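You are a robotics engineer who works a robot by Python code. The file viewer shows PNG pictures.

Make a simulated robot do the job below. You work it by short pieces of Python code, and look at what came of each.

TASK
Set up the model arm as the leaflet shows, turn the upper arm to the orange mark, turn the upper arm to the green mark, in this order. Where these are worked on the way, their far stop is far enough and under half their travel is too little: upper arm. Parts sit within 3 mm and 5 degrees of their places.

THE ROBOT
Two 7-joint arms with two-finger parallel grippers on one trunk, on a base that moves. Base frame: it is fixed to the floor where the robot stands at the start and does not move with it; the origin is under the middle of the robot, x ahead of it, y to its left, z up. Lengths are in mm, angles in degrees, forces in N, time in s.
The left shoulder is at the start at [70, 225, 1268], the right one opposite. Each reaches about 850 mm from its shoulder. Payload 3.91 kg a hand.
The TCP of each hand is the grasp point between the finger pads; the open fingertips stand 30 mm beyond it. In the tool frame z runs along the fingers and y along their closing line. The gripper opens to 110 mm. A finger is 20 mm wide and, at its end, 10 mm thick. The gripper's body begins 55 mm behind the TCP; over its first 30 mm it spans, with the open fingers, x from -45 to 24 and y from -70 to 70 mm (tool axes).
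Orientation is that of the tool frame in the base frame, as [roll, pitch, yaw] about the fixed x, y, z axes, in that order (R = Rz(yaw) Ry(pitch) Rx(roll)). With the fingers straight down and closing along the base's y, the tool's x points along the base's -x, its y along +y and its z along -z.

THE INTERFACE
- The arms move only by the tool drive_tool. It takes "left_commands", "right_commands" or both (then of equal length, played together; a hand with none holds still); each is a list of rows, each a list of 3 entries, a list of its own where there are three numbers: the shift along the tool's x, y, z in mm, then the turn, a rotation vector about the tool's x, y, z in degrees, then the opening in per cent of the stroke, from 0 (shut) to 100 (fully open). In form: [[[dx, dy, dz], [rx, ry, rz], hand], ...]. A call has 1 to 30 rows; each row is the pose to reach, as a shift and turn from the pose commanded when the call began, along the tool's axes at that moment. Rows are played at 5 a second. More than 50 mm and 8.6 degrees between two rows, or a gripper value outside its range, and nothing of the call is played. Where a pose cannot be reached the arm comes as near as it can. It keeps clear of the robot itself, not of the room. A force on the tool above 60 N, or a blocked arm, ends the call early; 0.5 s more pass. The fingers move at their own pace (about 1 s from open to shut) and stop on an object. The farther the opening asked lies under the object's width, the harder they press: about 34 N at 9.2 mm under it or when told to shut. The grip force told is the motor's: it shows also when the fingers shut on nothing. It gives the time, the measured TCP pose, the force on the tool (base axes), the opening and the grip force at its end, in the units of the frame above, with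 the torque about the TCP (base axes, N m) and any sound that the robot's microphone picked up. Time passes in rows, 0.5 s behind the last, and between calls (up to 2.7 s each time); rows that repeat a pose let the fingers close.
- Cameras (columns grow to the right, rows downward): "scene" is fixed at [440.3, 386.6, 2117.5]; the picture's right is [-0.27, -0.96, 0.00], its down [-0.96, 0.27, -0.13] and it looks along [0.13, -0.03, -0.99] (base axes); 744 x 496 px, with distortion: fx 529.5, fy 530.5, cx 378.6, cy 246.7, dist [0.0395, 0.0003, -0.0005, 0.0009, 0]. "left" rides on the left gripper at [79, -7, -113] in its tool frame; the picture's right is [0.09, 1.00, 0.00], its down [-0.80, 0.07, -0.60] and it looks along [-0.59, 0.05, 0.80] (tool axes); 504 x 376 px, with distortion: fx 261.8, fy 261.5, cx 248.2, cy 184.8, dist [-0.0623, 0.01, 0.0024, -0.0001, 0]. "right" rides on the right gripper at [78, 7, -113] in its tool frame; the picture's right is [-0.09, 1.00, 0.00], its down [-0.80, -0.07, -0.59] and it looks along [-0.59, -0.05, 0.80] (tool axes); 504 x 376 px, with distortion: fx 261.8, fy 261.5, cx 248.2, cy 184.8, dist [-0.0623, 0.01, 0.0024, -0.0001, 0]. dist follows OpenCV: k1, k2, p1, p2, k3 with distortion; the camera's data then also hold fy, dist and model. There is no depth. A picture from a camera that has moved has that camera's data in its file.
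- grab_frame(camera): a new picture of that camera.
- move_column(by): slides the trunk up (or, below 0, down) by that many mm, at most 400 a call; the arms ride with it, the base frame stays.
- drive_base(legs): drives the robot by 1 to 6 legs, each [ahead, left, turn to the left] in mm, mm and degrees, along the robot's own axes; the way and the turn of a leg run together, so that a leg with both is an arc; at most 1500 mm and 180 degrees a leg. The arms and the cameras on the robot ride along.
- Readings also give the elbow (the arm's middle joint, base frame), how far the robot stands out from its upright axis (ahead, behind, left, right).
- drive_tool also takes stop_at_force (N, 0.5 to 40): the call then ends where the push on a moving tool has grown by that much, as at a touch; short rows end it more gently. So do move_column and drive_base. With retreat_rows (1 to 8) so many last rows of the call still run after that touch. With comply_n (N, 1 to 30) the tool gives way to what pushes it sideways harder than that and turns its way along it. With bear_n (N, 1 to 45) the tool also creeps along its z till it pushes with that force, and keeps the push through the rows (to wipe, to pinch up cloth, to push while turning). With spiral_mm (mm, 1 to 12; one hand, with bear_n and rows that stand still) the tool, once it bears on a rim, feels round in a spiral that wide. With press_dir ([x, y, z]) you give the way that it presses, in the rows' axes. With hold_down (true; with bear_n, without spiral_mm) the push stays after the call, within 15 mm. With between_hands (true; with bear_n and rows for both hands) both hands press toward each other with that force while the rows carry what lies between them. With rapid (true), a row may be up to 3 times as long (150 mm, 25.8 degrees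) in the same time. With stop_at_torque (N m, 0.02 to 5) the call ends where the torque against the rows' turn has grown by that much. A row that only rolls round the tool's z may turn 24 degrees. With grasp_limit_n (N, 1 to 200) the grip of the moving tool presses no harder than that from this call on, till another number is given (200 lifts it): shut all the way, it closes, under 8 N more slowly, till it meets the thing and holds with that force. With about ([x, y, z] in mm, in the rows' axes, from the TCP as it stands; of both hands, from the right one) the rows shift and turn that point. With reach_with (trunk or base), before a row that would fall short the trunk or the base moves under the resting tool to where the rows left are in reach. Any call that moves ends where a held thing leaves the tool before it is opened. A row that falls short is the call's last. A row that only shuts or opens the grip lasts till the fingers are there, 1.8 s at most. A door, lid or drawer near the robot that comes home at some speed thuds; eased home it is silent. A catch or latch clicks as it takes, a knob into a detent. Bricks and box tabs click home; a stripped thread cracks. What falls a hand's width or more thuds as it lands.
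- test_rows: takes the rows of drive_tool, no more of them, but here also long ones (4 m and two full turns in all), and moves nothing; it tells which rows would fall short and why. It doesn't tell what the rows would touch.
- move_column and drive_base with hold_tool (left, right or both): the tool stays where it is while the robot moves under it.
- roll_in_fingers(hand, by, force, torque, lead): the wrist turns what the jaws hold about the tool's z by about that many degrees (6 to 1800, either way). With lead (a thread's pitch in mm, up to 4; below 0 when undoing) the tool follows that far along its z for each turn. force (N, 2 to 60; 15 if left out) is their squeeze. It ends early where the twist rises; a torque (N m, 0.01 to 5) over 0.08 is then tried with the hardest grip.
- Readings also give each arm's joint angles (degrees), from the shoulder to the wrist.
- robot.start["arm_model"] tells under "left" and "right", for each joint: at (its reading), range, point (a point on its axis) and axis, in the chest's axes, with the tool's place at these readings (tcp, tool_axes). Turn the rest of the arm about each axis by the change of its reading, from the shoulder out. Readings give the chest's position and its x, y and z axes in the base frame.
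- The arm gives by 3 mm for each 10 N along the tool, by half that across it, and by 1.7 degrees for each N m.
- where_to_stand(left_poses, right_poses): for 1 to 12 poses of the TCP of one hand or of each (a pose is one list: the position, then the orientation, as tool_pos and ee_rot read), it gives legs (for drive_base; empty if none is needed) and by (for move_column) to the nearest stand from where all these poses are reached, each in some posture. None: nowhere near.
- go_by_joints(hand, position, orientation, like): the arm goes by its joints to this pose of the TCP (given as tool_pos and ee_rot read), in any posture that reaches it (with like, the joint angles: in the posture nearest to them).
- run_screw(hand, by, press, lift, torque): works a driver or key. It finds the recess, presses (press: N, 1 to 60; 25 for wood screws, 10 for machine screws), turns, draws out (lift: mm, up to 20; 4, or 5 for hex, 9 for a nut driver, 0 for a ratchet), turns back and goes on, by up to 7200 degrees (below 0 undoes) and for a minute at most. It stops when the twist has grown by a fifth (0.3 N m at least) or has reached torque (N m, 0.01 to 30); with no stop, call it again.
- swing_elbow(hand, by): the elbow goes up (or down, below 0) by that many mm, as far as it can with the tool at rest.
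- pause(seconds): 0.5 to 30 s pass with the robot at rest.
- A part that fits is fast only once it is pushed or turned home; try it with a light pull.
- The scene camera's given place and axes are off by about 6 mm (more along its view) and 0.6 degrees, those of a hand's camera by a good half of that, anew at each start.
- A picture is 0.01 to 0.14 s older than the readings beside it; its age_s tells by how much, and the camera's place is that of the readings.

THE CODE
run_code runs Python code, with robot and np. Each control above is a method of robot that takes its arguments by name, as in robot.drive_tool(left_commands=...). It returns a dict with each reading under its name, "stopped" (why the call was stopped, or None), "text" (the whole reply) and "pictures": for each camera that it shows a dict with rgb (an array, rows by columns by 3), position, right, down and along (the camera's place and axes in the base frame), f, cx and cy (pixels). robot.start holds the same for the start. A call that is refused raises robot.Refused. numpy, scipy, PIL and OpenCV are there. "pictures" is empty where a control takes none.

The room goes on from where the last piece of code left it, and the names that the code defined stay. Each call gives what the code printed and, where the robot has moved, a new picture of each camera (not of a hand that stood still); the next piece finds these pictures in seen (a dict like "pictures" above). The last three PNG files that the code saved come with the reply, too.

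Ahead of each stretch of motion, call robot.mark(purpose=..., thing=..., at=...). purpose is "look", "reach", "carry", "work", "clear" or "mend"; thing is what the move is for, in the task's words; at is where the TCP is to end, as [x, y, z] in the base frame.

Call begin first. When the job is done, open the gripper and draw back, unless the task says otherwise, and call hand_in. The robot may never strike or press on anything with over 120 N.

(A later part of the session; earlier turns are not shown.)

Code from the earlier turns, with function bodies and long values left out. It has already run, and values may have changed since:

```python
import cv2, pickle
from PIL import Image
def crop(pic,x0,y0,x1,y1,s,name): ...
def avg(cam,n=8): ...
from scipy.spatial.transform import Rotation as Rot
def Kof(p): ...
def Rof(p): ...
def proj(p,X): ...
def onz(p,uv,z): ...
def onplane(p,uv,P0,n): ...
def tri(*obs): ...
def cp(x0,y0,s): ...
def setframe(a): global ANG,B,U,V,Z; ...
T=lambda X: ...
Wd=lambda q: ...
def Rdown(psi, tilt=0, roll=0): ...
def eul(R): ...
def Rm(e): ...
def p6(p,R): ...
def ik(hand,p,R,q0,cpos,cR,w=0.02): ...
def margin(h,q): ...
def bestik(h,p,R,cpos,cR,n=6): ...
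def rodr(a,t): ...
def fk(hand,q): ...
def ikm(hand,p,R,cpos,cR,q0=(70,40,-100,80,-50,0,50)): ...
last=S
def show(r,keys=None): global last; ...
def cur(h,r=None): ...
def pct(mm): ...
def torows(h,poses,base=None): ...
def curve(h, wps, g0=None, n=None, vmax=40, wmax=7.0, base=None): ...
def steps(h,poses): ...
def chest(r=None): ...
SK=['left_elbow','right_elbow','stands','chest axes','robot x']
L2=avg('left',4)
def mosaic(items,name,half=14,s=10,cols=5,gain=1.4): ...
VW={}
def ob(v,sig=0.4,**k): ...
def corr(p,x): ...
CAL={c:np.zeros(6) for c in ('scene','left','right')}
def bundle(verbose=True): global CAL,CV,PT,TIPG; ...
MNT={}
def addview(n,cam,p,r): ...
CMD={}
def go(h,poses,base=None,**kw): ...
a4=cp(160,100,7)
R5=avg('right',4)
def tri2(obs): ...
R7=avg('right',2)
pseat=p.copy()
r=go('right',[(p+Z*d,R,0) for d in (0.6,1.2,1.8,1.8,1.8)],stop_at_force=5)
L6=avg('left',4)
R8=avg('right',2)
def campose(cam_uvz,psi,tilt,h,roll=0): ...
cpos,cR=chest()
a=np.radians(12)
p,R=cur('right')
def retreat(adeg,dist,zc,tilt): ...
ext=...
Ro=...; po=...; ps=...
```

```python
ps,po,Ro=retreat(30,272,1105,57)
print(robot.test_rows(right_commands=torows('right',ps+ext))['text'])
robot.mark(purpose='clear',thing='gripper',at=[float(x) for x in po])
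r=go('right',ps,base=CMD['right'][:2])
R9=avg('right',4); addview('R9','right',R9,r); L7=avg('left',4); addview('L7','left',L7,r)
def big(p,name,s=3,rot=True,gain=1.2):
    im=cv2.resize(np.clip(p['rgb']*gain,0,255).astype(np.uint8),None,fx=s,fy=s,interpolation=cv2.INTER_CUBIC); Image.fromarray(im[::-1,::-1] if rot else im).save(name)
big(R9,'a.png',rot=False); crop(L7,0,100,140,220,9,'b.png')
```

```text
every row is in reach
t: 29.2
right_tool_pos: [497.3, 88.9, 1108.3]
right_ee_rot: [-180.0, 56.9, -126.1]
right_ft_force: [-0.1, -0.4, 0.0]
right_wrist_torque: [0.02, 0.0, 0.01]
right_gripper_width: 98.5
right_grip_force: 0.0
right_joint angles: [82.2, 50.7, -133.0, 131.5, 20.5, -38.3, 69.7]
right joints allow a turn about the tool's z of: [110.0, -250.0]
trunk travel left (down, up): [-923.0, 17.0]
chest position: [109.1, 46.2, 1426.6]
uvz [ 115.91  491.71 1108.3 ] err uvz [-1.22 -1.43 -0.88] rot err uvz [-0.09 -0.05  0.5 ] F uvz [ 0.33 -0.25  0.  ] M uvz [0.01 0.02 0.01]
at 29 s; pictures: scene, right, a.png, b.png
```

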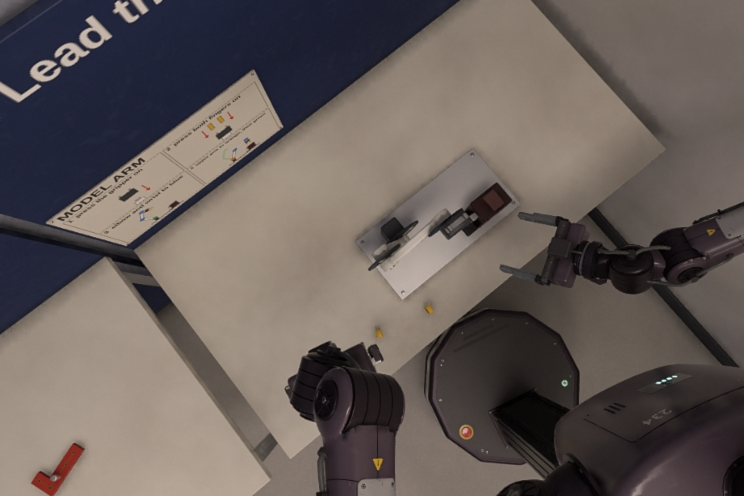

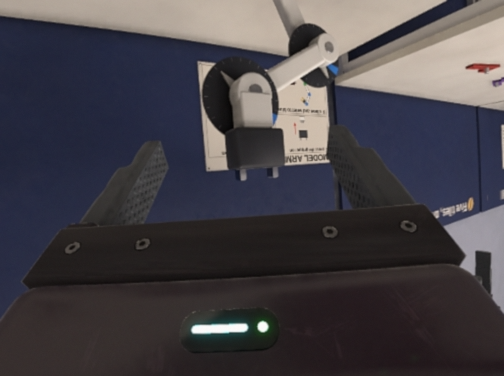

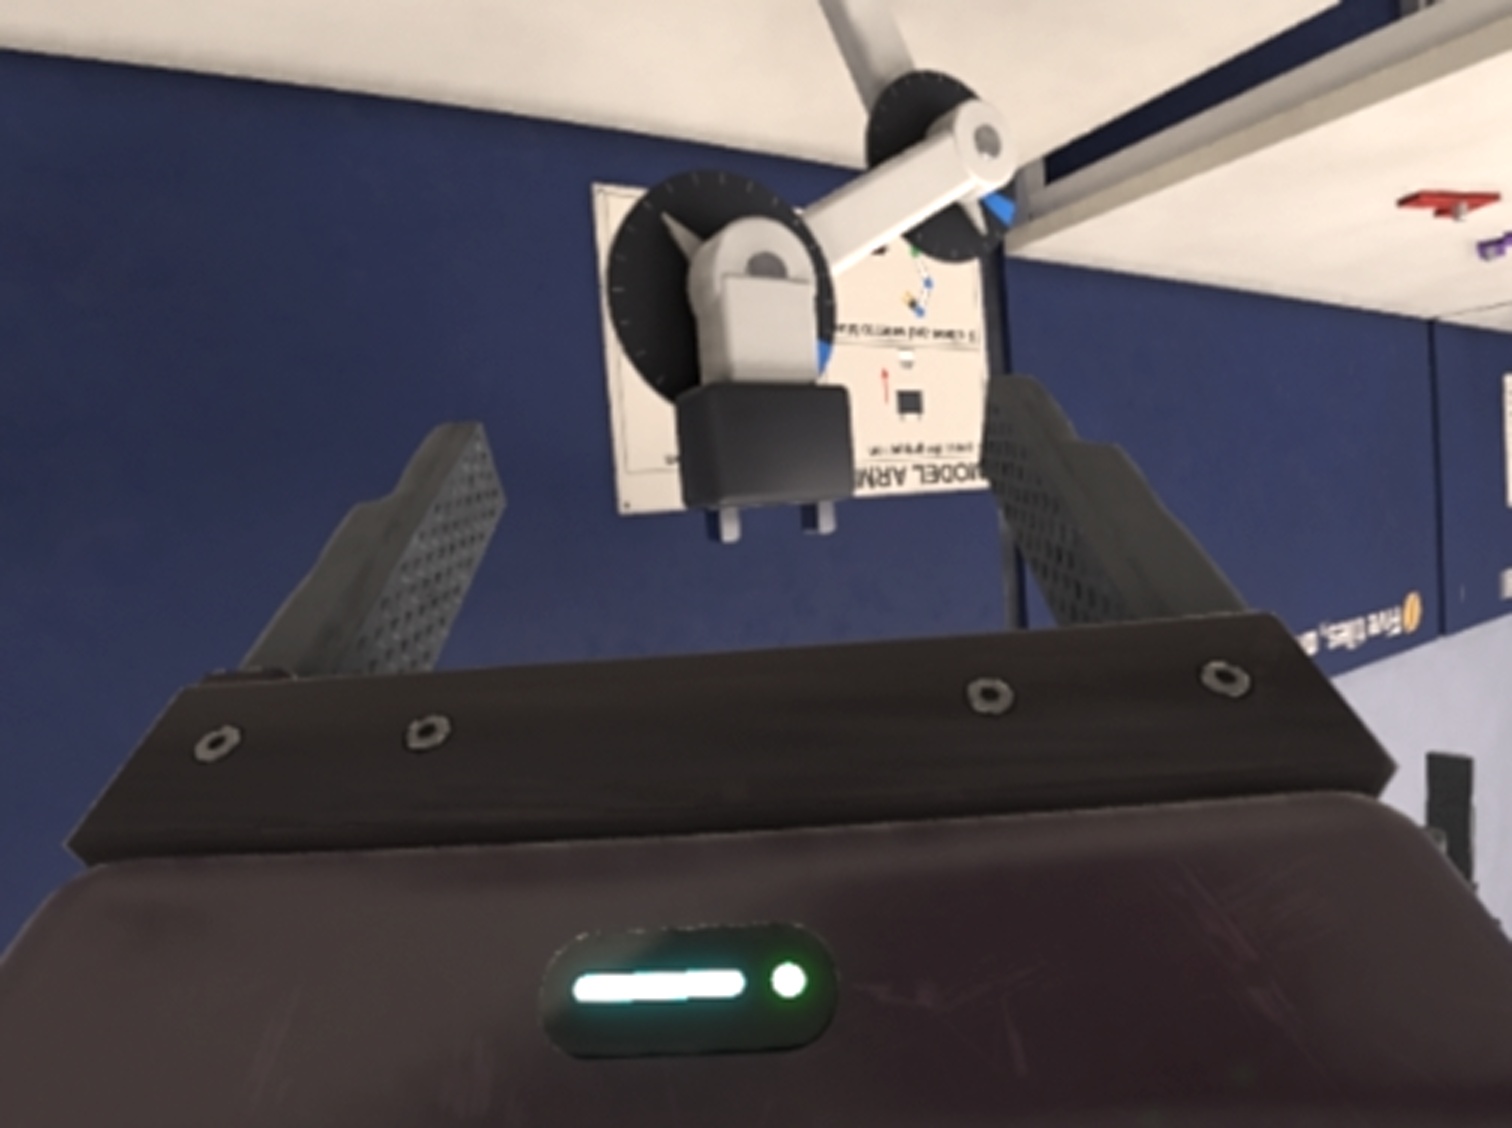

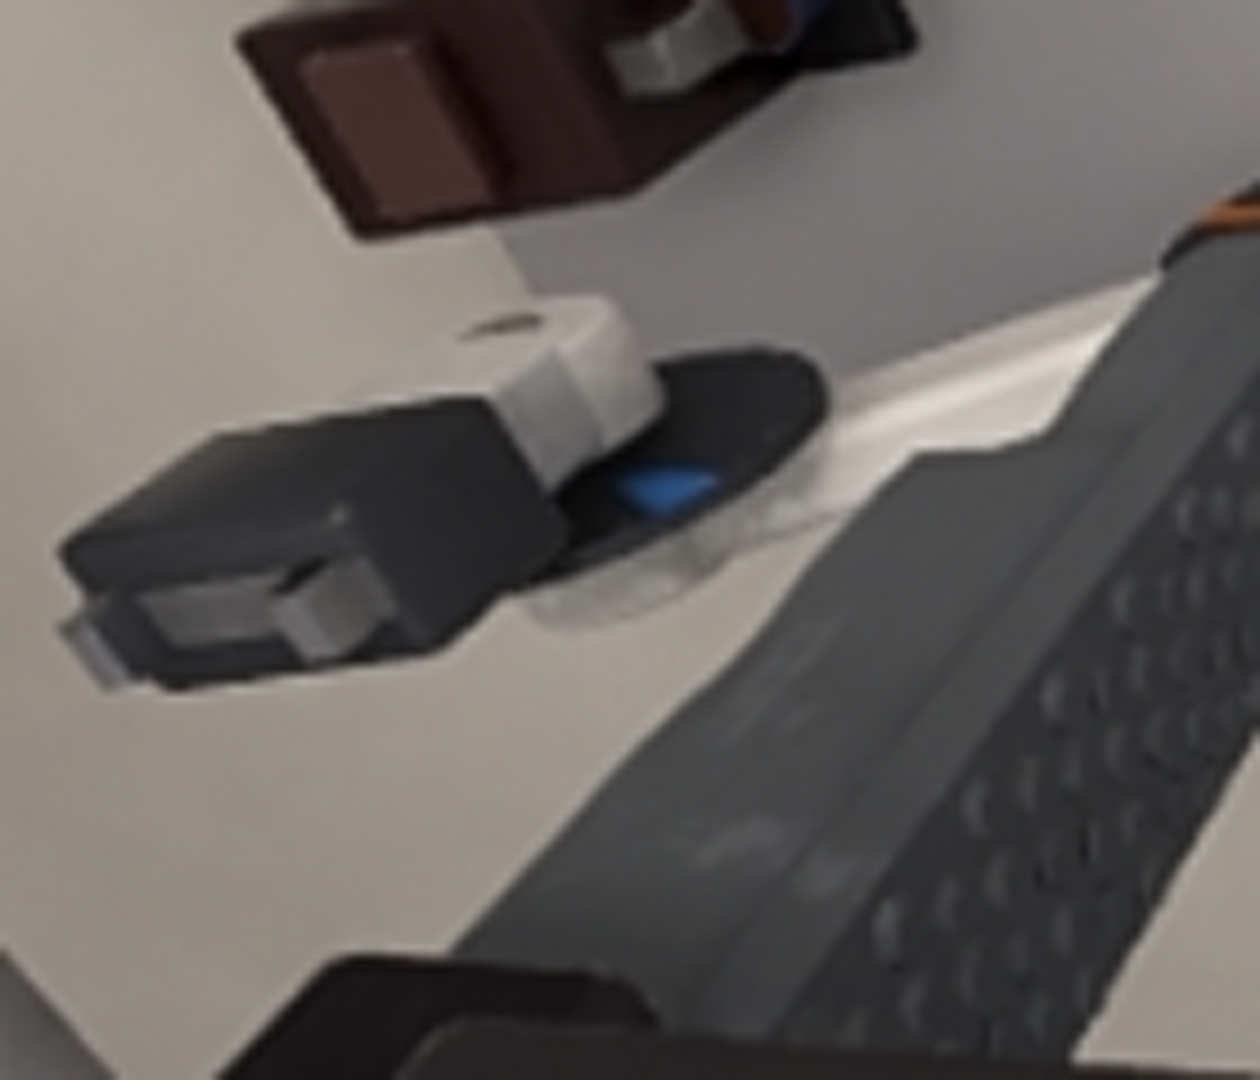

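```python
f2=cp(80,30,10); f0=cp(165,60,12); fs=cp(365,290,16)
FA={'L2':[f2(*q) for q in [(102,192),(188,175),(230,320),(152,337)]],'L0':[f0(*q) for q in [(183,345),(268,322),(308,445),(228,468)]]}
FB={'L2':[f2(*q) for q in [(1138,252),(1228,265),(1210,410),(1120,388)]],'L0':[f0(*q) for q in [(1143,240),(1232,248),(1215,382),(1128,378)]]}
FP={}
for n,F,s in (('A',FA,fs(1035,308)),('B',FB,fs(228,695))):
    X,e=tri(*[(CV[v],np.mean(q,0)) for v,q in F.items()],(CV['sc0'],s)); print(n,X,T(X),e); angs=[]
    for v,q in F.items():
        c=np.array([onz(CV[v],x,X[2]) for x in q]); l=(c[3]-c[0]+c[2]-c[1])/2; w=(c[1]-c[0]+c[2]-c[3])/2; angs.append(np.degrees(np.arctan2(l[1],l[0])))
        print(v,np.linalg.norm(l),np.linalg.norm(w),angs[-1],np.degrees(np.arctan2(w[1],w[0]))-90)
    FP[n]=(X,np.mean(angs))
cpos,cR=chest()
for n in 'AB':
    X,a=FP[n]; pp=X+[0,0,65]; Rp=Rdown(a-90)
    ps=curve('left',[(pp,Rp,50)]); print(n,steps('left',ps),robot.test_rows(left_commands=torows('left',ps))['text'])
    q,e,m=ikm('left',pp,Rp,cpos,cR); print(q,e,m); q0=np.array(last['left_joint angles'])
    for s in np.linspace(0,1,9):
        a_,b,pts=fk('left',q0+(q-q0)*s); print(T(cR@a_+cpos),T((cR@b)[:,2]),T(cR@pts[3]+cpos))
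```

```text
A [425.64 265.09 766.72] [-74.25 495.91 766.72] [0.25 0.22 0.09]
L2 19.18060761291609 12.694044706773669 17.041207343400483 23.474004811975803
L0 19.283191958249386 13.55834042521746 17.175393596475395 19.595798901574497
B [401.31 404.76 765.99] [-212.09  529.06  765.99] [0.48 0.58 0.4 ]
L2 19.22969725151524 12.683721172223002 1.5868015640410962 3.8590835677460973
L0 20.25997673161826 13.238683993936654 0.046617291930889385 1.5430215380118142
A (17, np.float64(33.368370578755595), np.float64(5.382589975398931)) left hand would fall short: row 11, 12, 13, 14, 15, 16, 17 (row 11: joint 1, 2 at its end (1 is at the shoulder); short by 13.0 mm and 2.0 degrees; another posture of the arm reaches the last pose; with reach_with the robot looks for a place from which the rows are in reach)
[  51.86   35.46 -104.71   85.19  -48.78  -27.14   50.82] 0.008759927937026726 35.22383320754562
[-285.01  536.56 1298.15] [ 0. -0. -1.] [-420.32  279.39 1628.75]
[-308.34  561.36 1251.69] [ 0.15  0.05 -0.99] [-460.36  281.79 1573.42]
[-314.9   575.66 1186.34] [ 0.25  0.08 -0.97] [-484.68  292.57 1511.98]
[-298.4   578.72 1109.81] [ 0.31  0.06 -0.95] [-492.05  311.81 1449.49]
[-259.92  570.09 1032.27] [ 0.33  0.01 -0.94] [-482.44  338.4  1390.92]
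[-207.6   550.94  962.46] [ 0.31 -0.05 -0.95] [-456.99  370.14 1340.56]
[-153.3   525.88  905.22] [ 0.24 -0.1  -0.97] [-417.78  404.1  1301.66]
[-107.44  503.72  861.66] [ 0.13 -0.09 -0.99] [-367.62  436.95 1276.16]
[-74.28 495.94 831.69] [-0.  0. -1.] [-309.71  465.36 1264.57]
B (18, np.float64(28.863146834053296), np.float64(6.047771471333209)) left hand would fall short: row 13, 14, 15, 16, 17, 18 (row 13: joint 1, 2 at its end (1 is at the shoulder); short by 18.0 mm and 4.0 degrees; another posture of the arm reaches the last pose; with reach_with the robot looks for a place from which the rows are in reach)
[ 46.81  54.09 -98.26  85.4  -43.18 -20.39  15.27] 0.008794201743034066 40.82418849750414
[-285.01  536.56 1298.15] [ 0. -0. -1.] [-420.32  279.39 1628.75]
[-311.74  562.86 1259.93] [ 0.13  0.06 -0.99] [-454.39  279.62 1584.08]
[-330.04  580.08 1205.38] [ 0.21  0.1  -0.97] [-478.1   285.77 1534.73]
[-334.15  587.58 1138.25] [ 0.26  0.11 -0.96] [-490.6   298.13 1483.6 ]
[-322.3   585.32 1065.01] [ 0.27  0.09 -0.96] [-491.64  316.37 1433.63]
[-297.33  574.25  992.79] [ 0.25  0.05 -0.97] [-481.55  339.6  1387.55]
[-265.77  557.23  927.52] [ 0.2   0.01 -0.98] [-461.16  366.46 1347.67]
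[-235.38  539.6   872.94] [ 0.12 -0.02 -0.99] [-431.72  395.27 1315.76]
[-212.12  529.09  830.95] [-0.  0. -1.] [-394.76  424.18 1292.92]
at 29 s; pictures: scene
```

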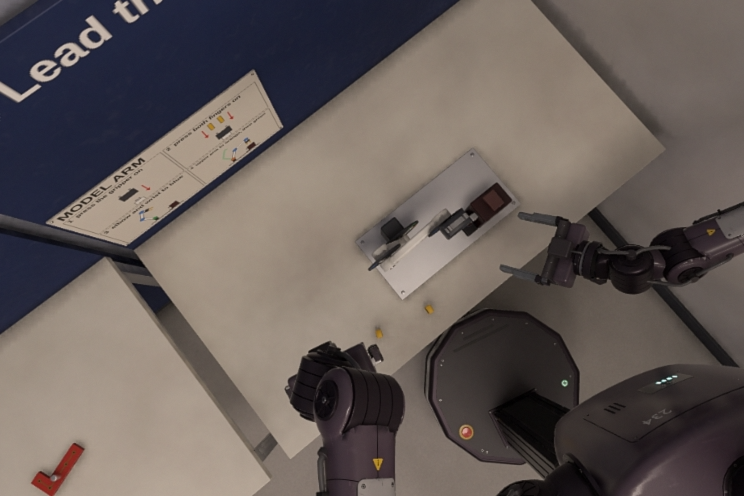

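```python
X,a=FP['B']; pp=X+[0,0,60]; Rp=Rdown(a-90)
q,e,m=ikm('left',pp,Rp,cpos,cR)
robot.mark(purpose='reach',thing='first finger',at=[float(x) for x in X])
r=robot.go_by_joints(hand='left',position=[float(x) for x in pp],orientation=[float(x) for x in eul(Rp)],like=[float(x) for x in q]); show(r,SK); CMD['left']=(pp,Rp,110)
print(pp,eul(Rp))
L8=avg('left',4); addview('L8','left',L8,r)
crop(L8,210,75,290,150,14,'a.png')
```

```text
t: 33.3
left_tool_pos: [402.6, 405.1, 826.0]
left_ee_rot: [-179.9, -0.1, 90.9]
left_ft_force: [0.0, -0.9, 0.4]
left_wrist_torque: [-0.02, 0.0, 0.01]
left_gripper_width: 110.2
left_grip_force: 0.2
left_joint angles: [45.1, 53.8, -96.6, 84.7, -43.1, -21.0, 14.5]
right_tool_pos: [497.8, 88.9, 1107.9]
right_ee_rot: [-180.0, 56.9, -126.1]
right_ft_force: [0.9, -0.6, 0.8]
right_wrist_torque: [0.02, 0.0, 0.02]
right_gripper_width: 98.5
right_grip_force: 0.0
right_joint angles: [82.2, 50.7, -133.0, 131.5, 20.4, -38.3, 69.7]
trunk travel left (down, up): [-923.0, 17.0]
chest position: [110.1, 47.1, 1427.0]
[401.31 404.76 825.99] [180.     0.    90.82]
at 33 s; pictures: scene, left, a.png
```

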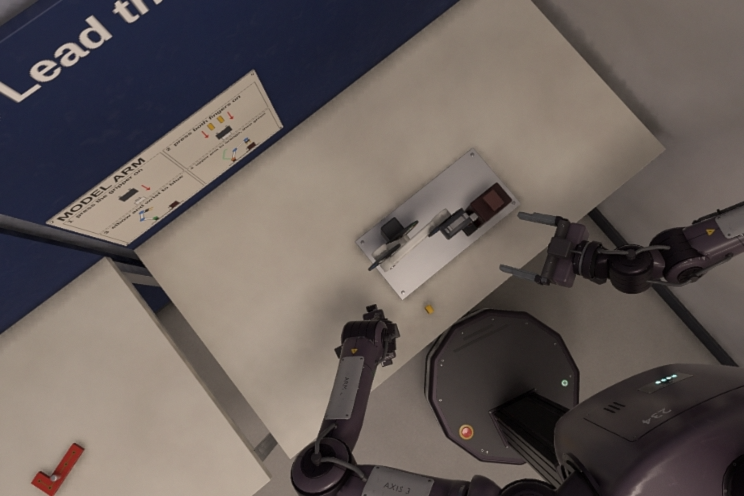

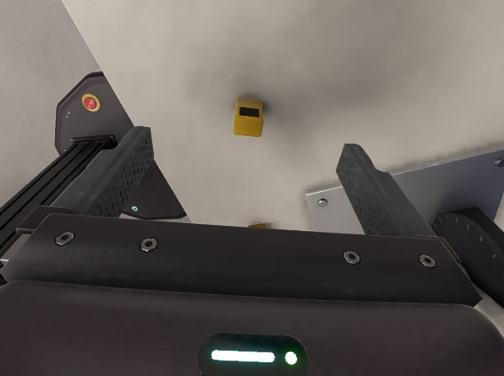

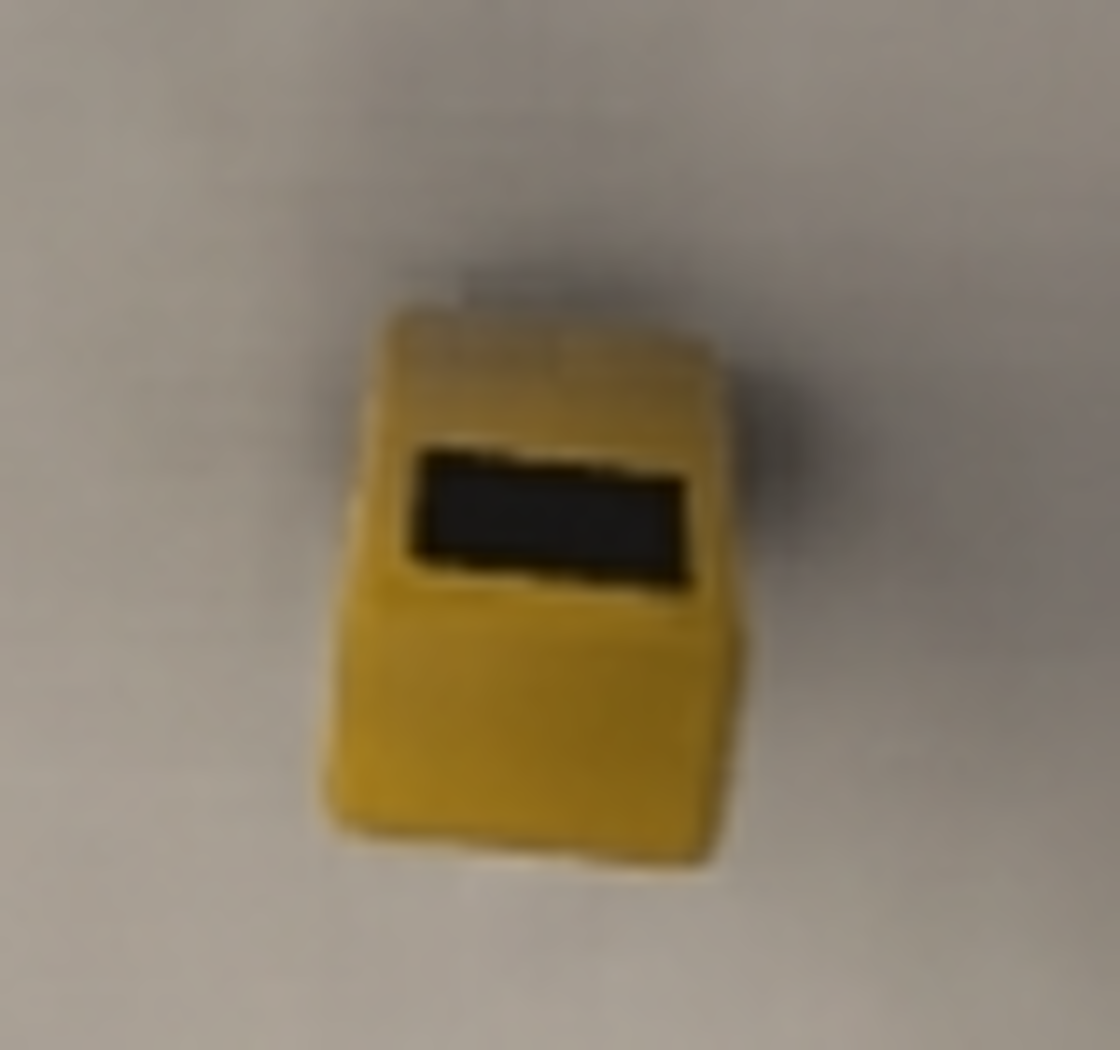

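```python
f8=cp(210,75,14)
it=[(CV['L8'],proj(CV['L8'],PT[n])[0]) for n in ('S1','S2','C1')]+[(CV['R9'],proj(CV['R9'],PT[n])[0]) for n in ('EP','WP')]
mosaic(it,'a.png',half=7,s=20,gain=1.1)
for i,(p,q) in enumerate(it): print(i,np.array(q))
tp,tR=VW['L8'][2:]
for z in (764,766,768): print(z,[(tR.T@(onz(CV['L8'],f8(*q),z)-tp))[:2] for q in [(342,610),(748,640),(720,872),(320,835)]])
for z in (721,723): print(z,[(tR.T@(onz(CV['L8'],f8(*q),z)-tp))[:2] for q in [(385,303),(722,340)]])
print(tR.T@(FP['B'][0]-tp))
```

```text
0 [320.09 202.33]
1 [496.06 161.86]
2 [303.86 193.85]
3 [327.43  48.81]
4 [254.52  91.22]
764 [array([ 5.12, -9.92]), array([ 5.41, 10.06]), array([-7.2 , 10.15]), array([ -7.03, -10.33])]
766 [array([ 5.93, -9.87]), array([6.22, 9.88]), array([-6.24,  9.97]), array([ -6.07, -10.27])]
768 [array([ 6.75, -9.82]), array([7.03, 9.69]), array([-5.28,  9.79]), array([ -5.12, -10.22])]
721 [array([ 6.79, -9.68]), array([ 6.42, 10.17])]
723 [array([ 7.42, -9.64]), array([ 7.06, 10.02])]
[-0.45 -1.14 60.01]
at 33 s; pictures: a.png
```

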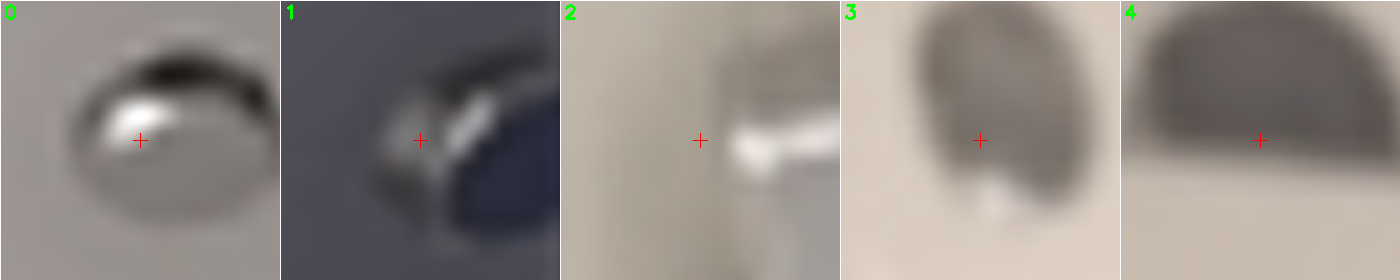

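```python
ob('L8',S1=(321.9,202.4),C1=(305.5,193.4),FB=np.mean([f8(*q) for q in [(342,610),(748,640),(720,872),(320,835)]],0))
ob('L2',FB=np.mean(FB['L2'],0),FA=np.mean(FA['L2'],0)); ob('L0',FB=np.mean(FB['L0'],0),FA=np.mean(FA['L0'],0)); ob('sc0',FA=fs(1035,308),FB=fs(228,695))
bundle(False); print(PT['FB'],PT['FA'],tR.T@(PT['FB']-tp))
p,R=cur('left'); pB=np.array([p[0],p[1],762.]); RB=Rdown(-89.1)
ps=curve('left',[(pB,RB,36)],n=6)+[(pB,RB,0)]
r=go('left',ps)
L9=avg('left',4); addview('L9','left',L9,r)
crop(np.clip(L9['rgb']*1.4,0,255).astype(np.uint8),190,95,310,205,9,'a.png')
```

```text
cost 42.27148831135912 160 {'scene': array([-4.59,  0.05, -2.2 ,  0.04, -0.14, -0.03]), 'left': array([ 1.24,  0.69,  7.06,  0.14, -0.27, -0.27]), 'right': array([1.55, 2.24, 3.11, 0.02, 0.26, 0.23])} [-0.51  0.55 -2.21]
sd [0.22 1.09 1.68 0.09 0.06 0.06 0.26 1.08 1.69 0.08 0.07 0.06 0.13 0.43 1.82]
[402.16 404.84 766.17] [426.55 265.33 766.52] [-0.38 -0.29 59.83]
t: 35.6
left_tool_pos: [402.3, 402.9, 763.2]
left_ee_rot: [179.8, 0.4, 91.0]
left_ft_force: [0.6, 0.5, -0.2]
left_wrist_torque: [0.01, 0.04, 0.02]
left_gripper_width: 19.1
left_grip_force: 34.2
left_joint angles: [39.9, 45.1, -97.7, 69.8, -35.6, -16.8, 9.5]
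left joints allow a turn about the tool's z of: [210.0, -310.0]
trunk travel left (down, up): [-923.0, 17.0]
chest position: [110.2, 47.0, 1427.0]
uvz [-209.99  529.22  763.2 ] err uvz [ 1.9  -1.15  1.2 ] rot err uvz [ 0.03 -0.45  0.1 ] F uvz [-0.22  0.75 -0.2 ] M uvz [-0.03  0.03  0.02]
at 36 s; pictures: scene, left, a.png
```

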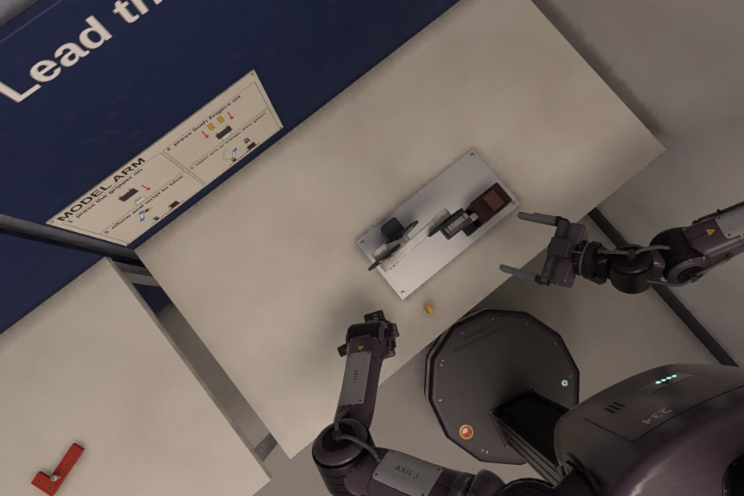

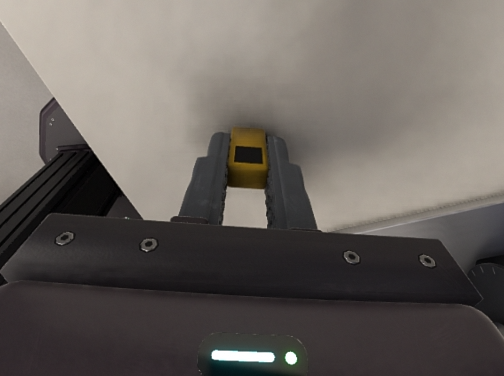

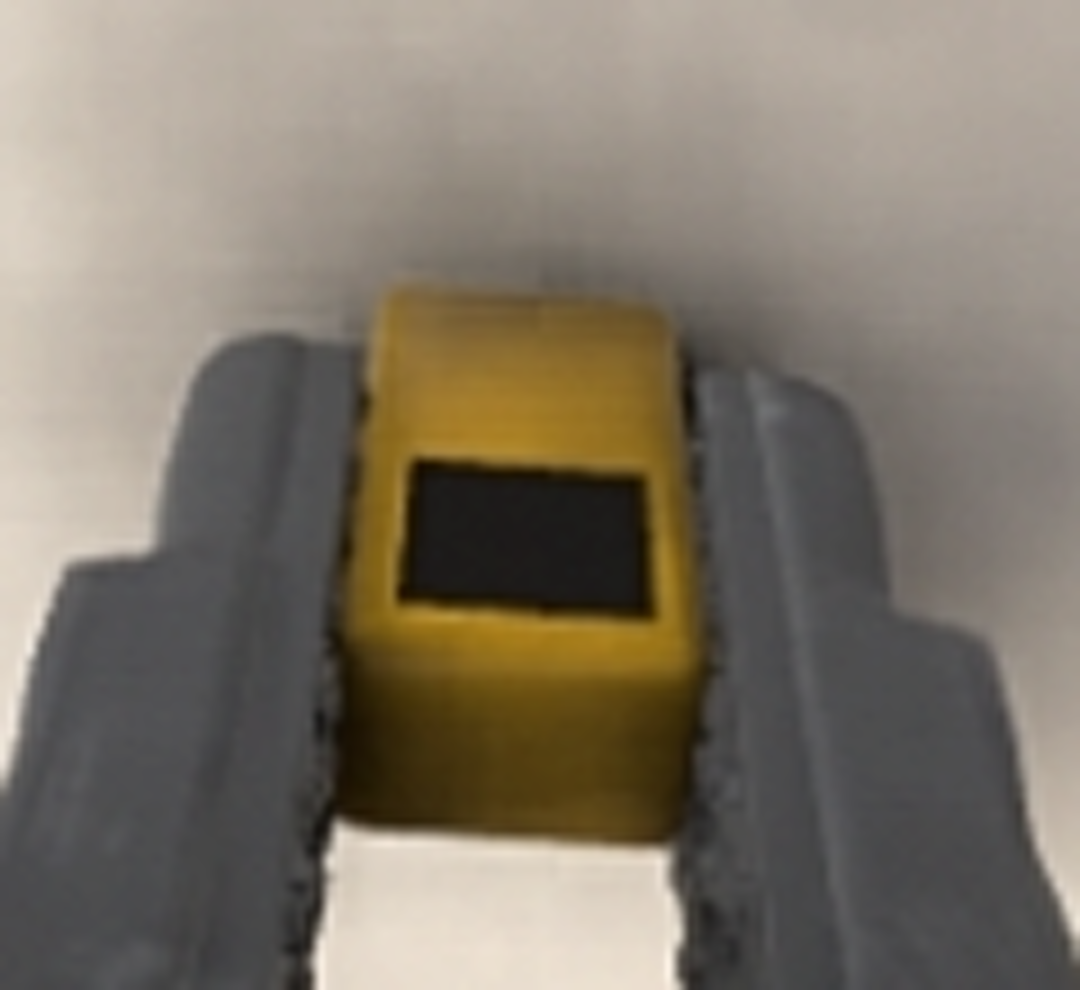

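```python
f9=cp(190,95,9); tp,tR=VW['L9'][2:]
def intool(v,uv,z):
    tp,tR=VW[v][2:]; c=corr(VW[v][1],CAL[VW[v][0]]); return tR.T@(onplane(c,uv,tp+tR[:,2]*z,tR[:,2])-tp)
print('top',[intool('L9',f9(*q),-3) for q in [(345,645),(700,675),(660,845),(360,826)]])
print('bottom',[intool('L9',f9(*q),41.5) for q in [(385,281),(675,305)]])
print(tR.T@(PT['FB']-tp),tR.T@(PT['FB']-[0,0,45]-tp))
RI=Rdown(ANG-90)
ph=Wd([66,607,1183])
ps=curve('left',[(Wd([-205,527,860]),Rdown(-86),0),(Wd([-90,545,1160]),Rdown(-72),0),(ph,RI,0)],g0=0); print(steps('left',ps)); print(np.array([T(x[0]) for x in ps]))
t=robot.test_rows(left_commands=torows('left',ps+[(ph-Z*45,RI,0)]))['text']; print(t)
if t.startswith('every'):
    robot.mark(purpose='carry',thing='first finger',at=[float(x) for x in Wd([66,607,1146])])
    r=go('left',ps)
    L10=avg('left',4); addview('L10','left',L10,r); R10=avg('right',4); addview('R10','right',R10,r)
    crop(np.clip(L10['rgb']*1.5,0,255).astype(np.uint8),190,40,310,170,8,'a.png'); crop(np.clip(R10['rgb']*1.5,0,255).astype(np.uint8),205,115,315,220,10,'b.png')
```

```text
top [array([ 6.81, -9.57, -3.  ]), array([ 6.67,  9.27, -3.  ]), array([-4.78,  8.54, -3.  ]), array([-5.02, -8.22, -3.  ])]
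bottom [array([  7.87, -10.01,  41.5 ]), array([ 7.93,  9.79, 41.5 ])]
[ 1.92 -0.09 -2.99] [ 2.24 -0.24 42.01]
(19, np.float64(40.61674464085053), np.float64(1.6021078124260852))
[[-209.86  529.14  776.9 ]
 [-208.88  528.69  804.19]
 [-206.72  527.75  837.89]
 [-203.98  526.67  871.12]
 [-199.19  526.19  907.09]
 [-191.98  526.46  945.57]
 [-182.6   527.41  985.05]
 [-171.27  528.99 1024.03]
 [-158.22  531.14 1060.98]
 [-143.68  533.8  1094.41]
 [-127.87  536.91 1122.8 ]
 [-111.03  540.41 1144.64]
 [ -93.38  544.25 1158.43]
 [ -72.88  549.9  1165.86]
 [ -45.97  559.75 1172.34]
 [ -14.08  572.77 1177.63]
 [  21.24  587.83 1181.3 ]
 [  50.94  600.58 1182.8 ]
 [  66.    607.   1183.  ]]
every row is in reach
t: 40.6
left_tool_pos: [583.8, 180.0, 1179.9]
left_ee_rot: [179.8, -0.4, 113.4]
left_ft_force: [0.1, 0.3, -0.2]
left_wrist_torque: [0.01, -0.01, -0.05]
left_gripper_width: 19.0
left_grip_force: 34.4
left_joint angles: [109.6, 16.6, -112.8, 91.9, -72.6, 17.8, 87.8]
left joints allow a turn about the tool's z of: [280.0, -90.0]
trunk travel left (down, up): [-923.0, 17.0]
chest position: [111.9, 45.3, 1428.4]
uvz [  66.66  607.27 1179.9 ] err uvz [ 0.66  0.27 -3.1 ] rot err uvz [ 0.2  0.4 -0. ] F uvz [-0.24  0.21 -0.2 ] M uvz [ 0.01  0.01 -0.05]
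at 41 s; pictures: scene, left, a.png, b.png
```

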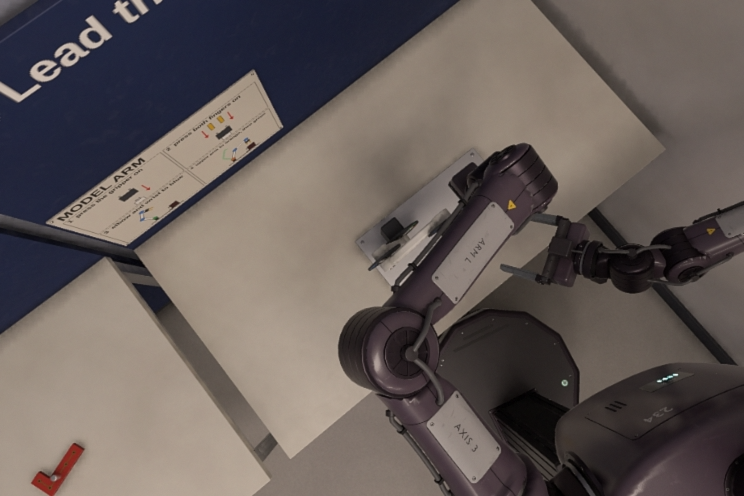

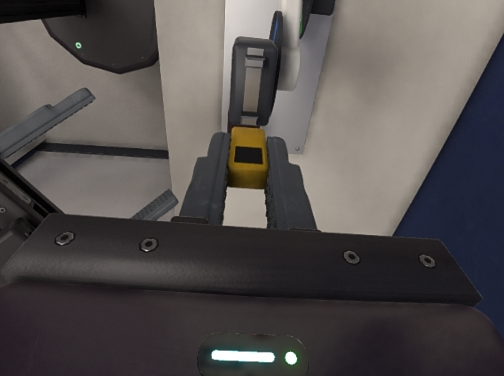

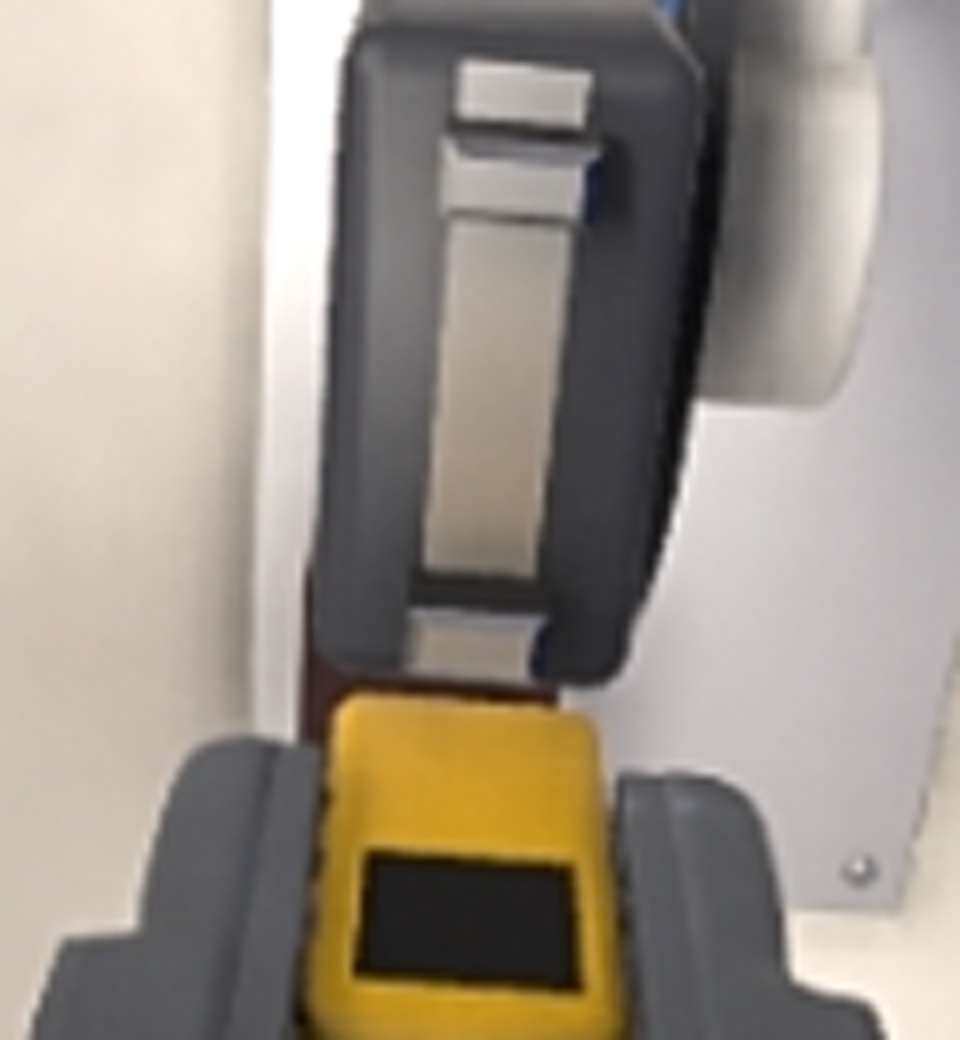

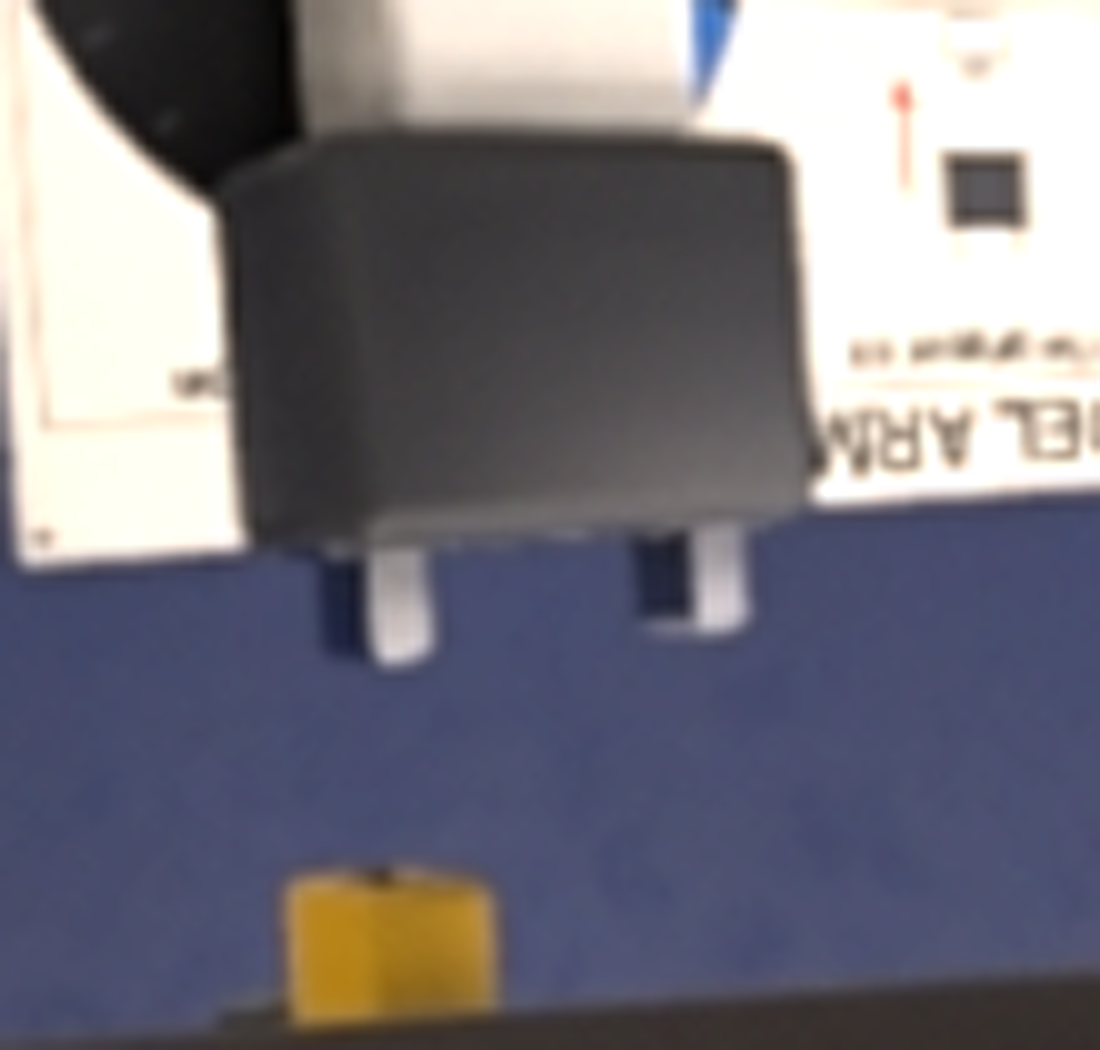

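```python
l10=cp(190,40,8); r10=cp(205,115,10)
def tabs(lv,rv,lf,ln,rf,rn,rb,xoff):
    out={}
    for n,a,b in (('far',lf,rf),('near',ln,rn)):
        if a is None: continue
        X,e=tri((CV[lv],l10(*a)),(CV[rv],r10(*b))); print(n,T(X),e); out[n]=X
    tp,tR=VW[lv][2:]; F=tp+tR@np.array(xoff); print('foot by left',T(F))
    X,e=tri((CV[lv],proj(CV[lv],F)[0]),(CV[rv],r10(*rb))); print('foot tri',T(X),e); out['foot']=X
    print('foot on v',T(onplane(CV[rv],r10(*rb),F,V)))
    return out
o=tabs('L10','R10',(471,652),(513,186),(379,663),(693.5,633),(390,874),[1.3,-0.1,41.8])
print(T(o['far']-o['foot']))
print('rail',[T(onz(CV['L10'],l10(*q),1105.5)) for q in [(458,60),(593,72),(422,570),(537,578)]])
```

```text
far [  62.59  607.39 1117.33] [0.61 0.61]
near [  24.83  607.22 1117.37] [0.44 0.44]
foot by left [  65.08  607.3  1138.11]
foot tri [  63.83  606.92 1138.67] [0.95 0.95]
foot on v [  62.67  607.3  1138.38]
[ -1.23   0.47 -21.34]
rail [array([  18.36,  602.58, 1105.5 ]), array([  18.26,  613.32, 1105.5 ]), array([  60.61,  602.96, 1105.5 ]), array([  60.42,  613.35, 1105.5 ])]
at 41 s; pictures: none, as the robot has not moved
```

```python
tp,tR=VW['L10'][2:]; foot_t=tR.T@(o['foot']-tp); print(foot_t)
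up_t=VW['L9'][3].T@Z   # the finger's axis in the tool
ax=np.cross(RI@up_t,Z); RI1=Rot.from_rotvec(ax).as_matrix()@RI
tabF=o['far']; tabN=o['near']
p1=tabF+Z*3.5-RI1@foot_t
r=go('left',curve('left',[(p1,RI1,0)],g0=0,n=3))
L11=avg('left',4); addview('L11','left',L11,r); R11=avg('right',4); addview('R11','right',R11,r)
crop(np.clip(L11['rgb']*1.5,0,255).astype(np.uint8),190,40,310,170,8,'a.png'); crop(np.clip(R11['rgb']*1.5,0,255).astype(np.uint8),205,115,315,220,10,'b.png')
```

```text
[ 2.56 -0.48 41.25]
t: 41.5
left_tool_pos: [581.8, 182.0, 1161.4]
left_ee_rot: [-179.9, 0.5, 113.4]
left_ft_force: [-0.3, 0.6, -0.3]
left_wrist_torque: [-0.01, 0.02, 0.02]
left_gripper_width: 19.0
left_grip_force: 34.2
left_joint angles: [107.4, 17.4, -113.4, 92.1, -70.7, 15.8, 87.5]
left joints allow a turn about the tool's z of: [280.0, -90.0]
trunk travel left (down, up): [-923.0, 17.0]
chest position: [111.9, 45.6, 1428.4]
uvz [  64.03  606.23 1161.4 ] err uvz [-0.83 -1.5  -0.69] rot err uvz [-0.28 -0.1  -0.  ] F uvz [-0.67 -0.04 -0.3 ] M uvz [-0.02 -0.    0.02]
at 42 s; pictures: scene, left, a.png, b.png
```

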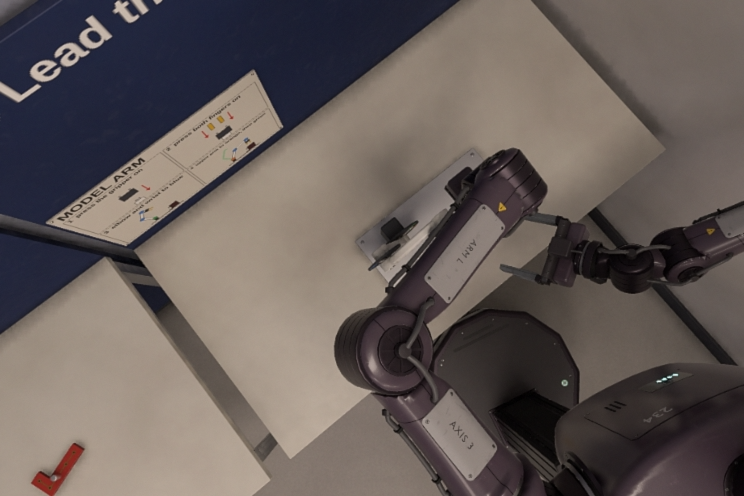

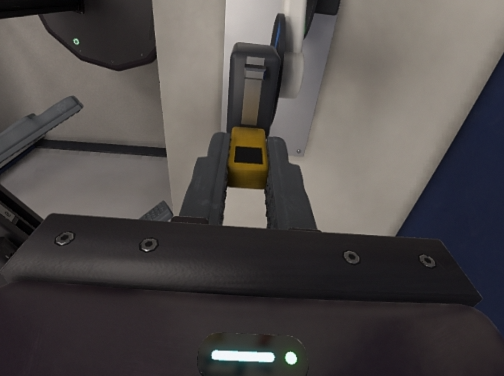

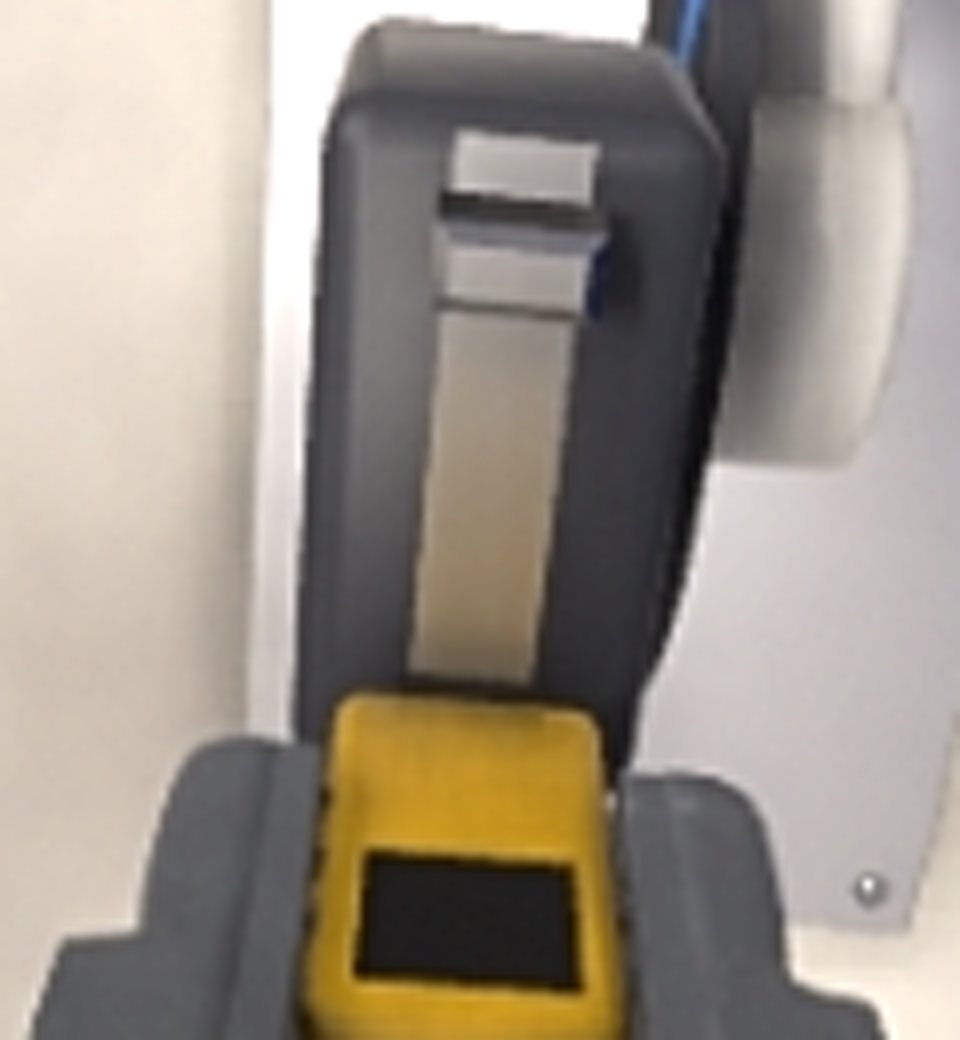

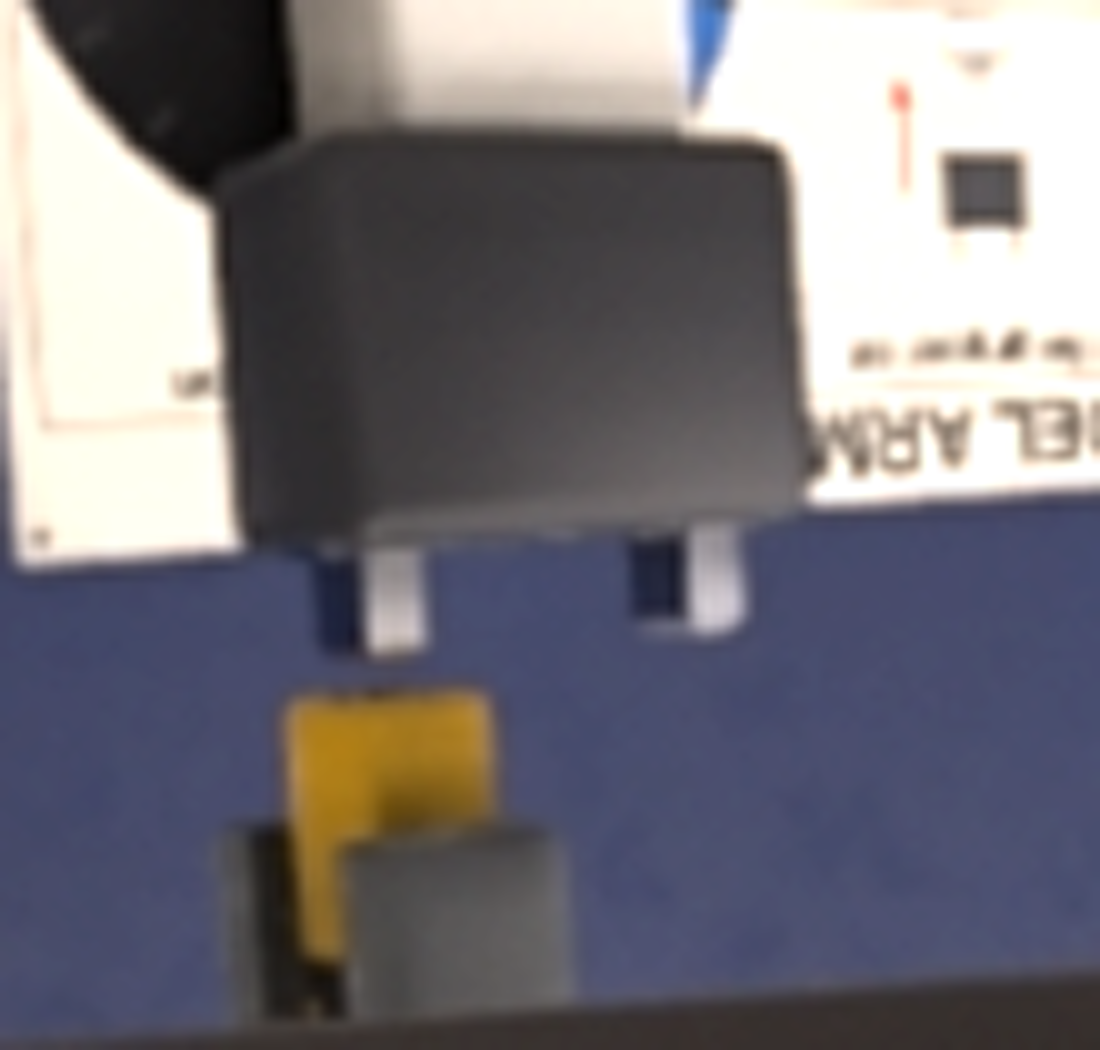

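```python
p,R=cur('left')
print('rail',[T(onz(CV['L11'],l10(*q),1105.8)) for q in [(408,672),(532,683)]],'foot',T(p+R@foot_t))
d=Wd([0.8,1.0,0])
ps=[(p+d-Z*k,R,0) for k in (0.5,1.5,3,5,7,9,11,13,15,17,19)]
robot.mark(purpose='work',thing='first finger',at=[float(x) for x in p+d-Z*14.5])
r=go('left',ps,stop_at_force=7)
L12=avg('left',4); addview('L12','left',L12,r); R12=avg('right',4); addview('R12','right',R12,r)
crop(np.clip(L12['rgb']*1.5,0,255).astype(np.uint8),190,40,310,170,8,'a.png'); crop(np.clip(R12['rgb']*1.5,0,255).astype(np.uint8),205,115,315,220,10,'b.png')
```

```text
rail [array([  60.79,  601.05, 1105.8 ]), array([  60.82,  611.41, 1105.8 ])] foot [  61.83  605.68 1120.13]
t: 44.4
left_tool_pos: [583.6, 180.9, 1148.4]
left_ee_rot: [-180.0, 0.2, 113.3]
left_ft_force: [-1.0, 0.4, 1.7]
left_wrist_torque: [0.16, 0.0, -0.06]
left_gripper_width: 19.0
left_grip_force: 33.3
left_joint angles: [105.7, 16.7, -114.1, 91.1, -69.9, 14.5, 87.1]
left joints allow a turn about the tool's z of: [280.0, -90.0]
trunk travel left (down, up): [-924.0, 16.0]
chest position: [110.8, 44.1, 1428.3]
heard: snap
stopped in row 11 (left hand): the force on the tool changed by as much as was asked; the commanded pose now lies on the row's line, as far along as the tool got
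uvz [  65.75  607.45 1148.4 ] err uvz [0.92 0.22 6.  ] rot err uvz [ 0.1  0.3 -0.1] F uvz [-0.76 -0.76  1.7 ] M uvz [ 0.06  0.15 -0.06]
at 44 s; pictures: scene, left, a.png, b.png
```

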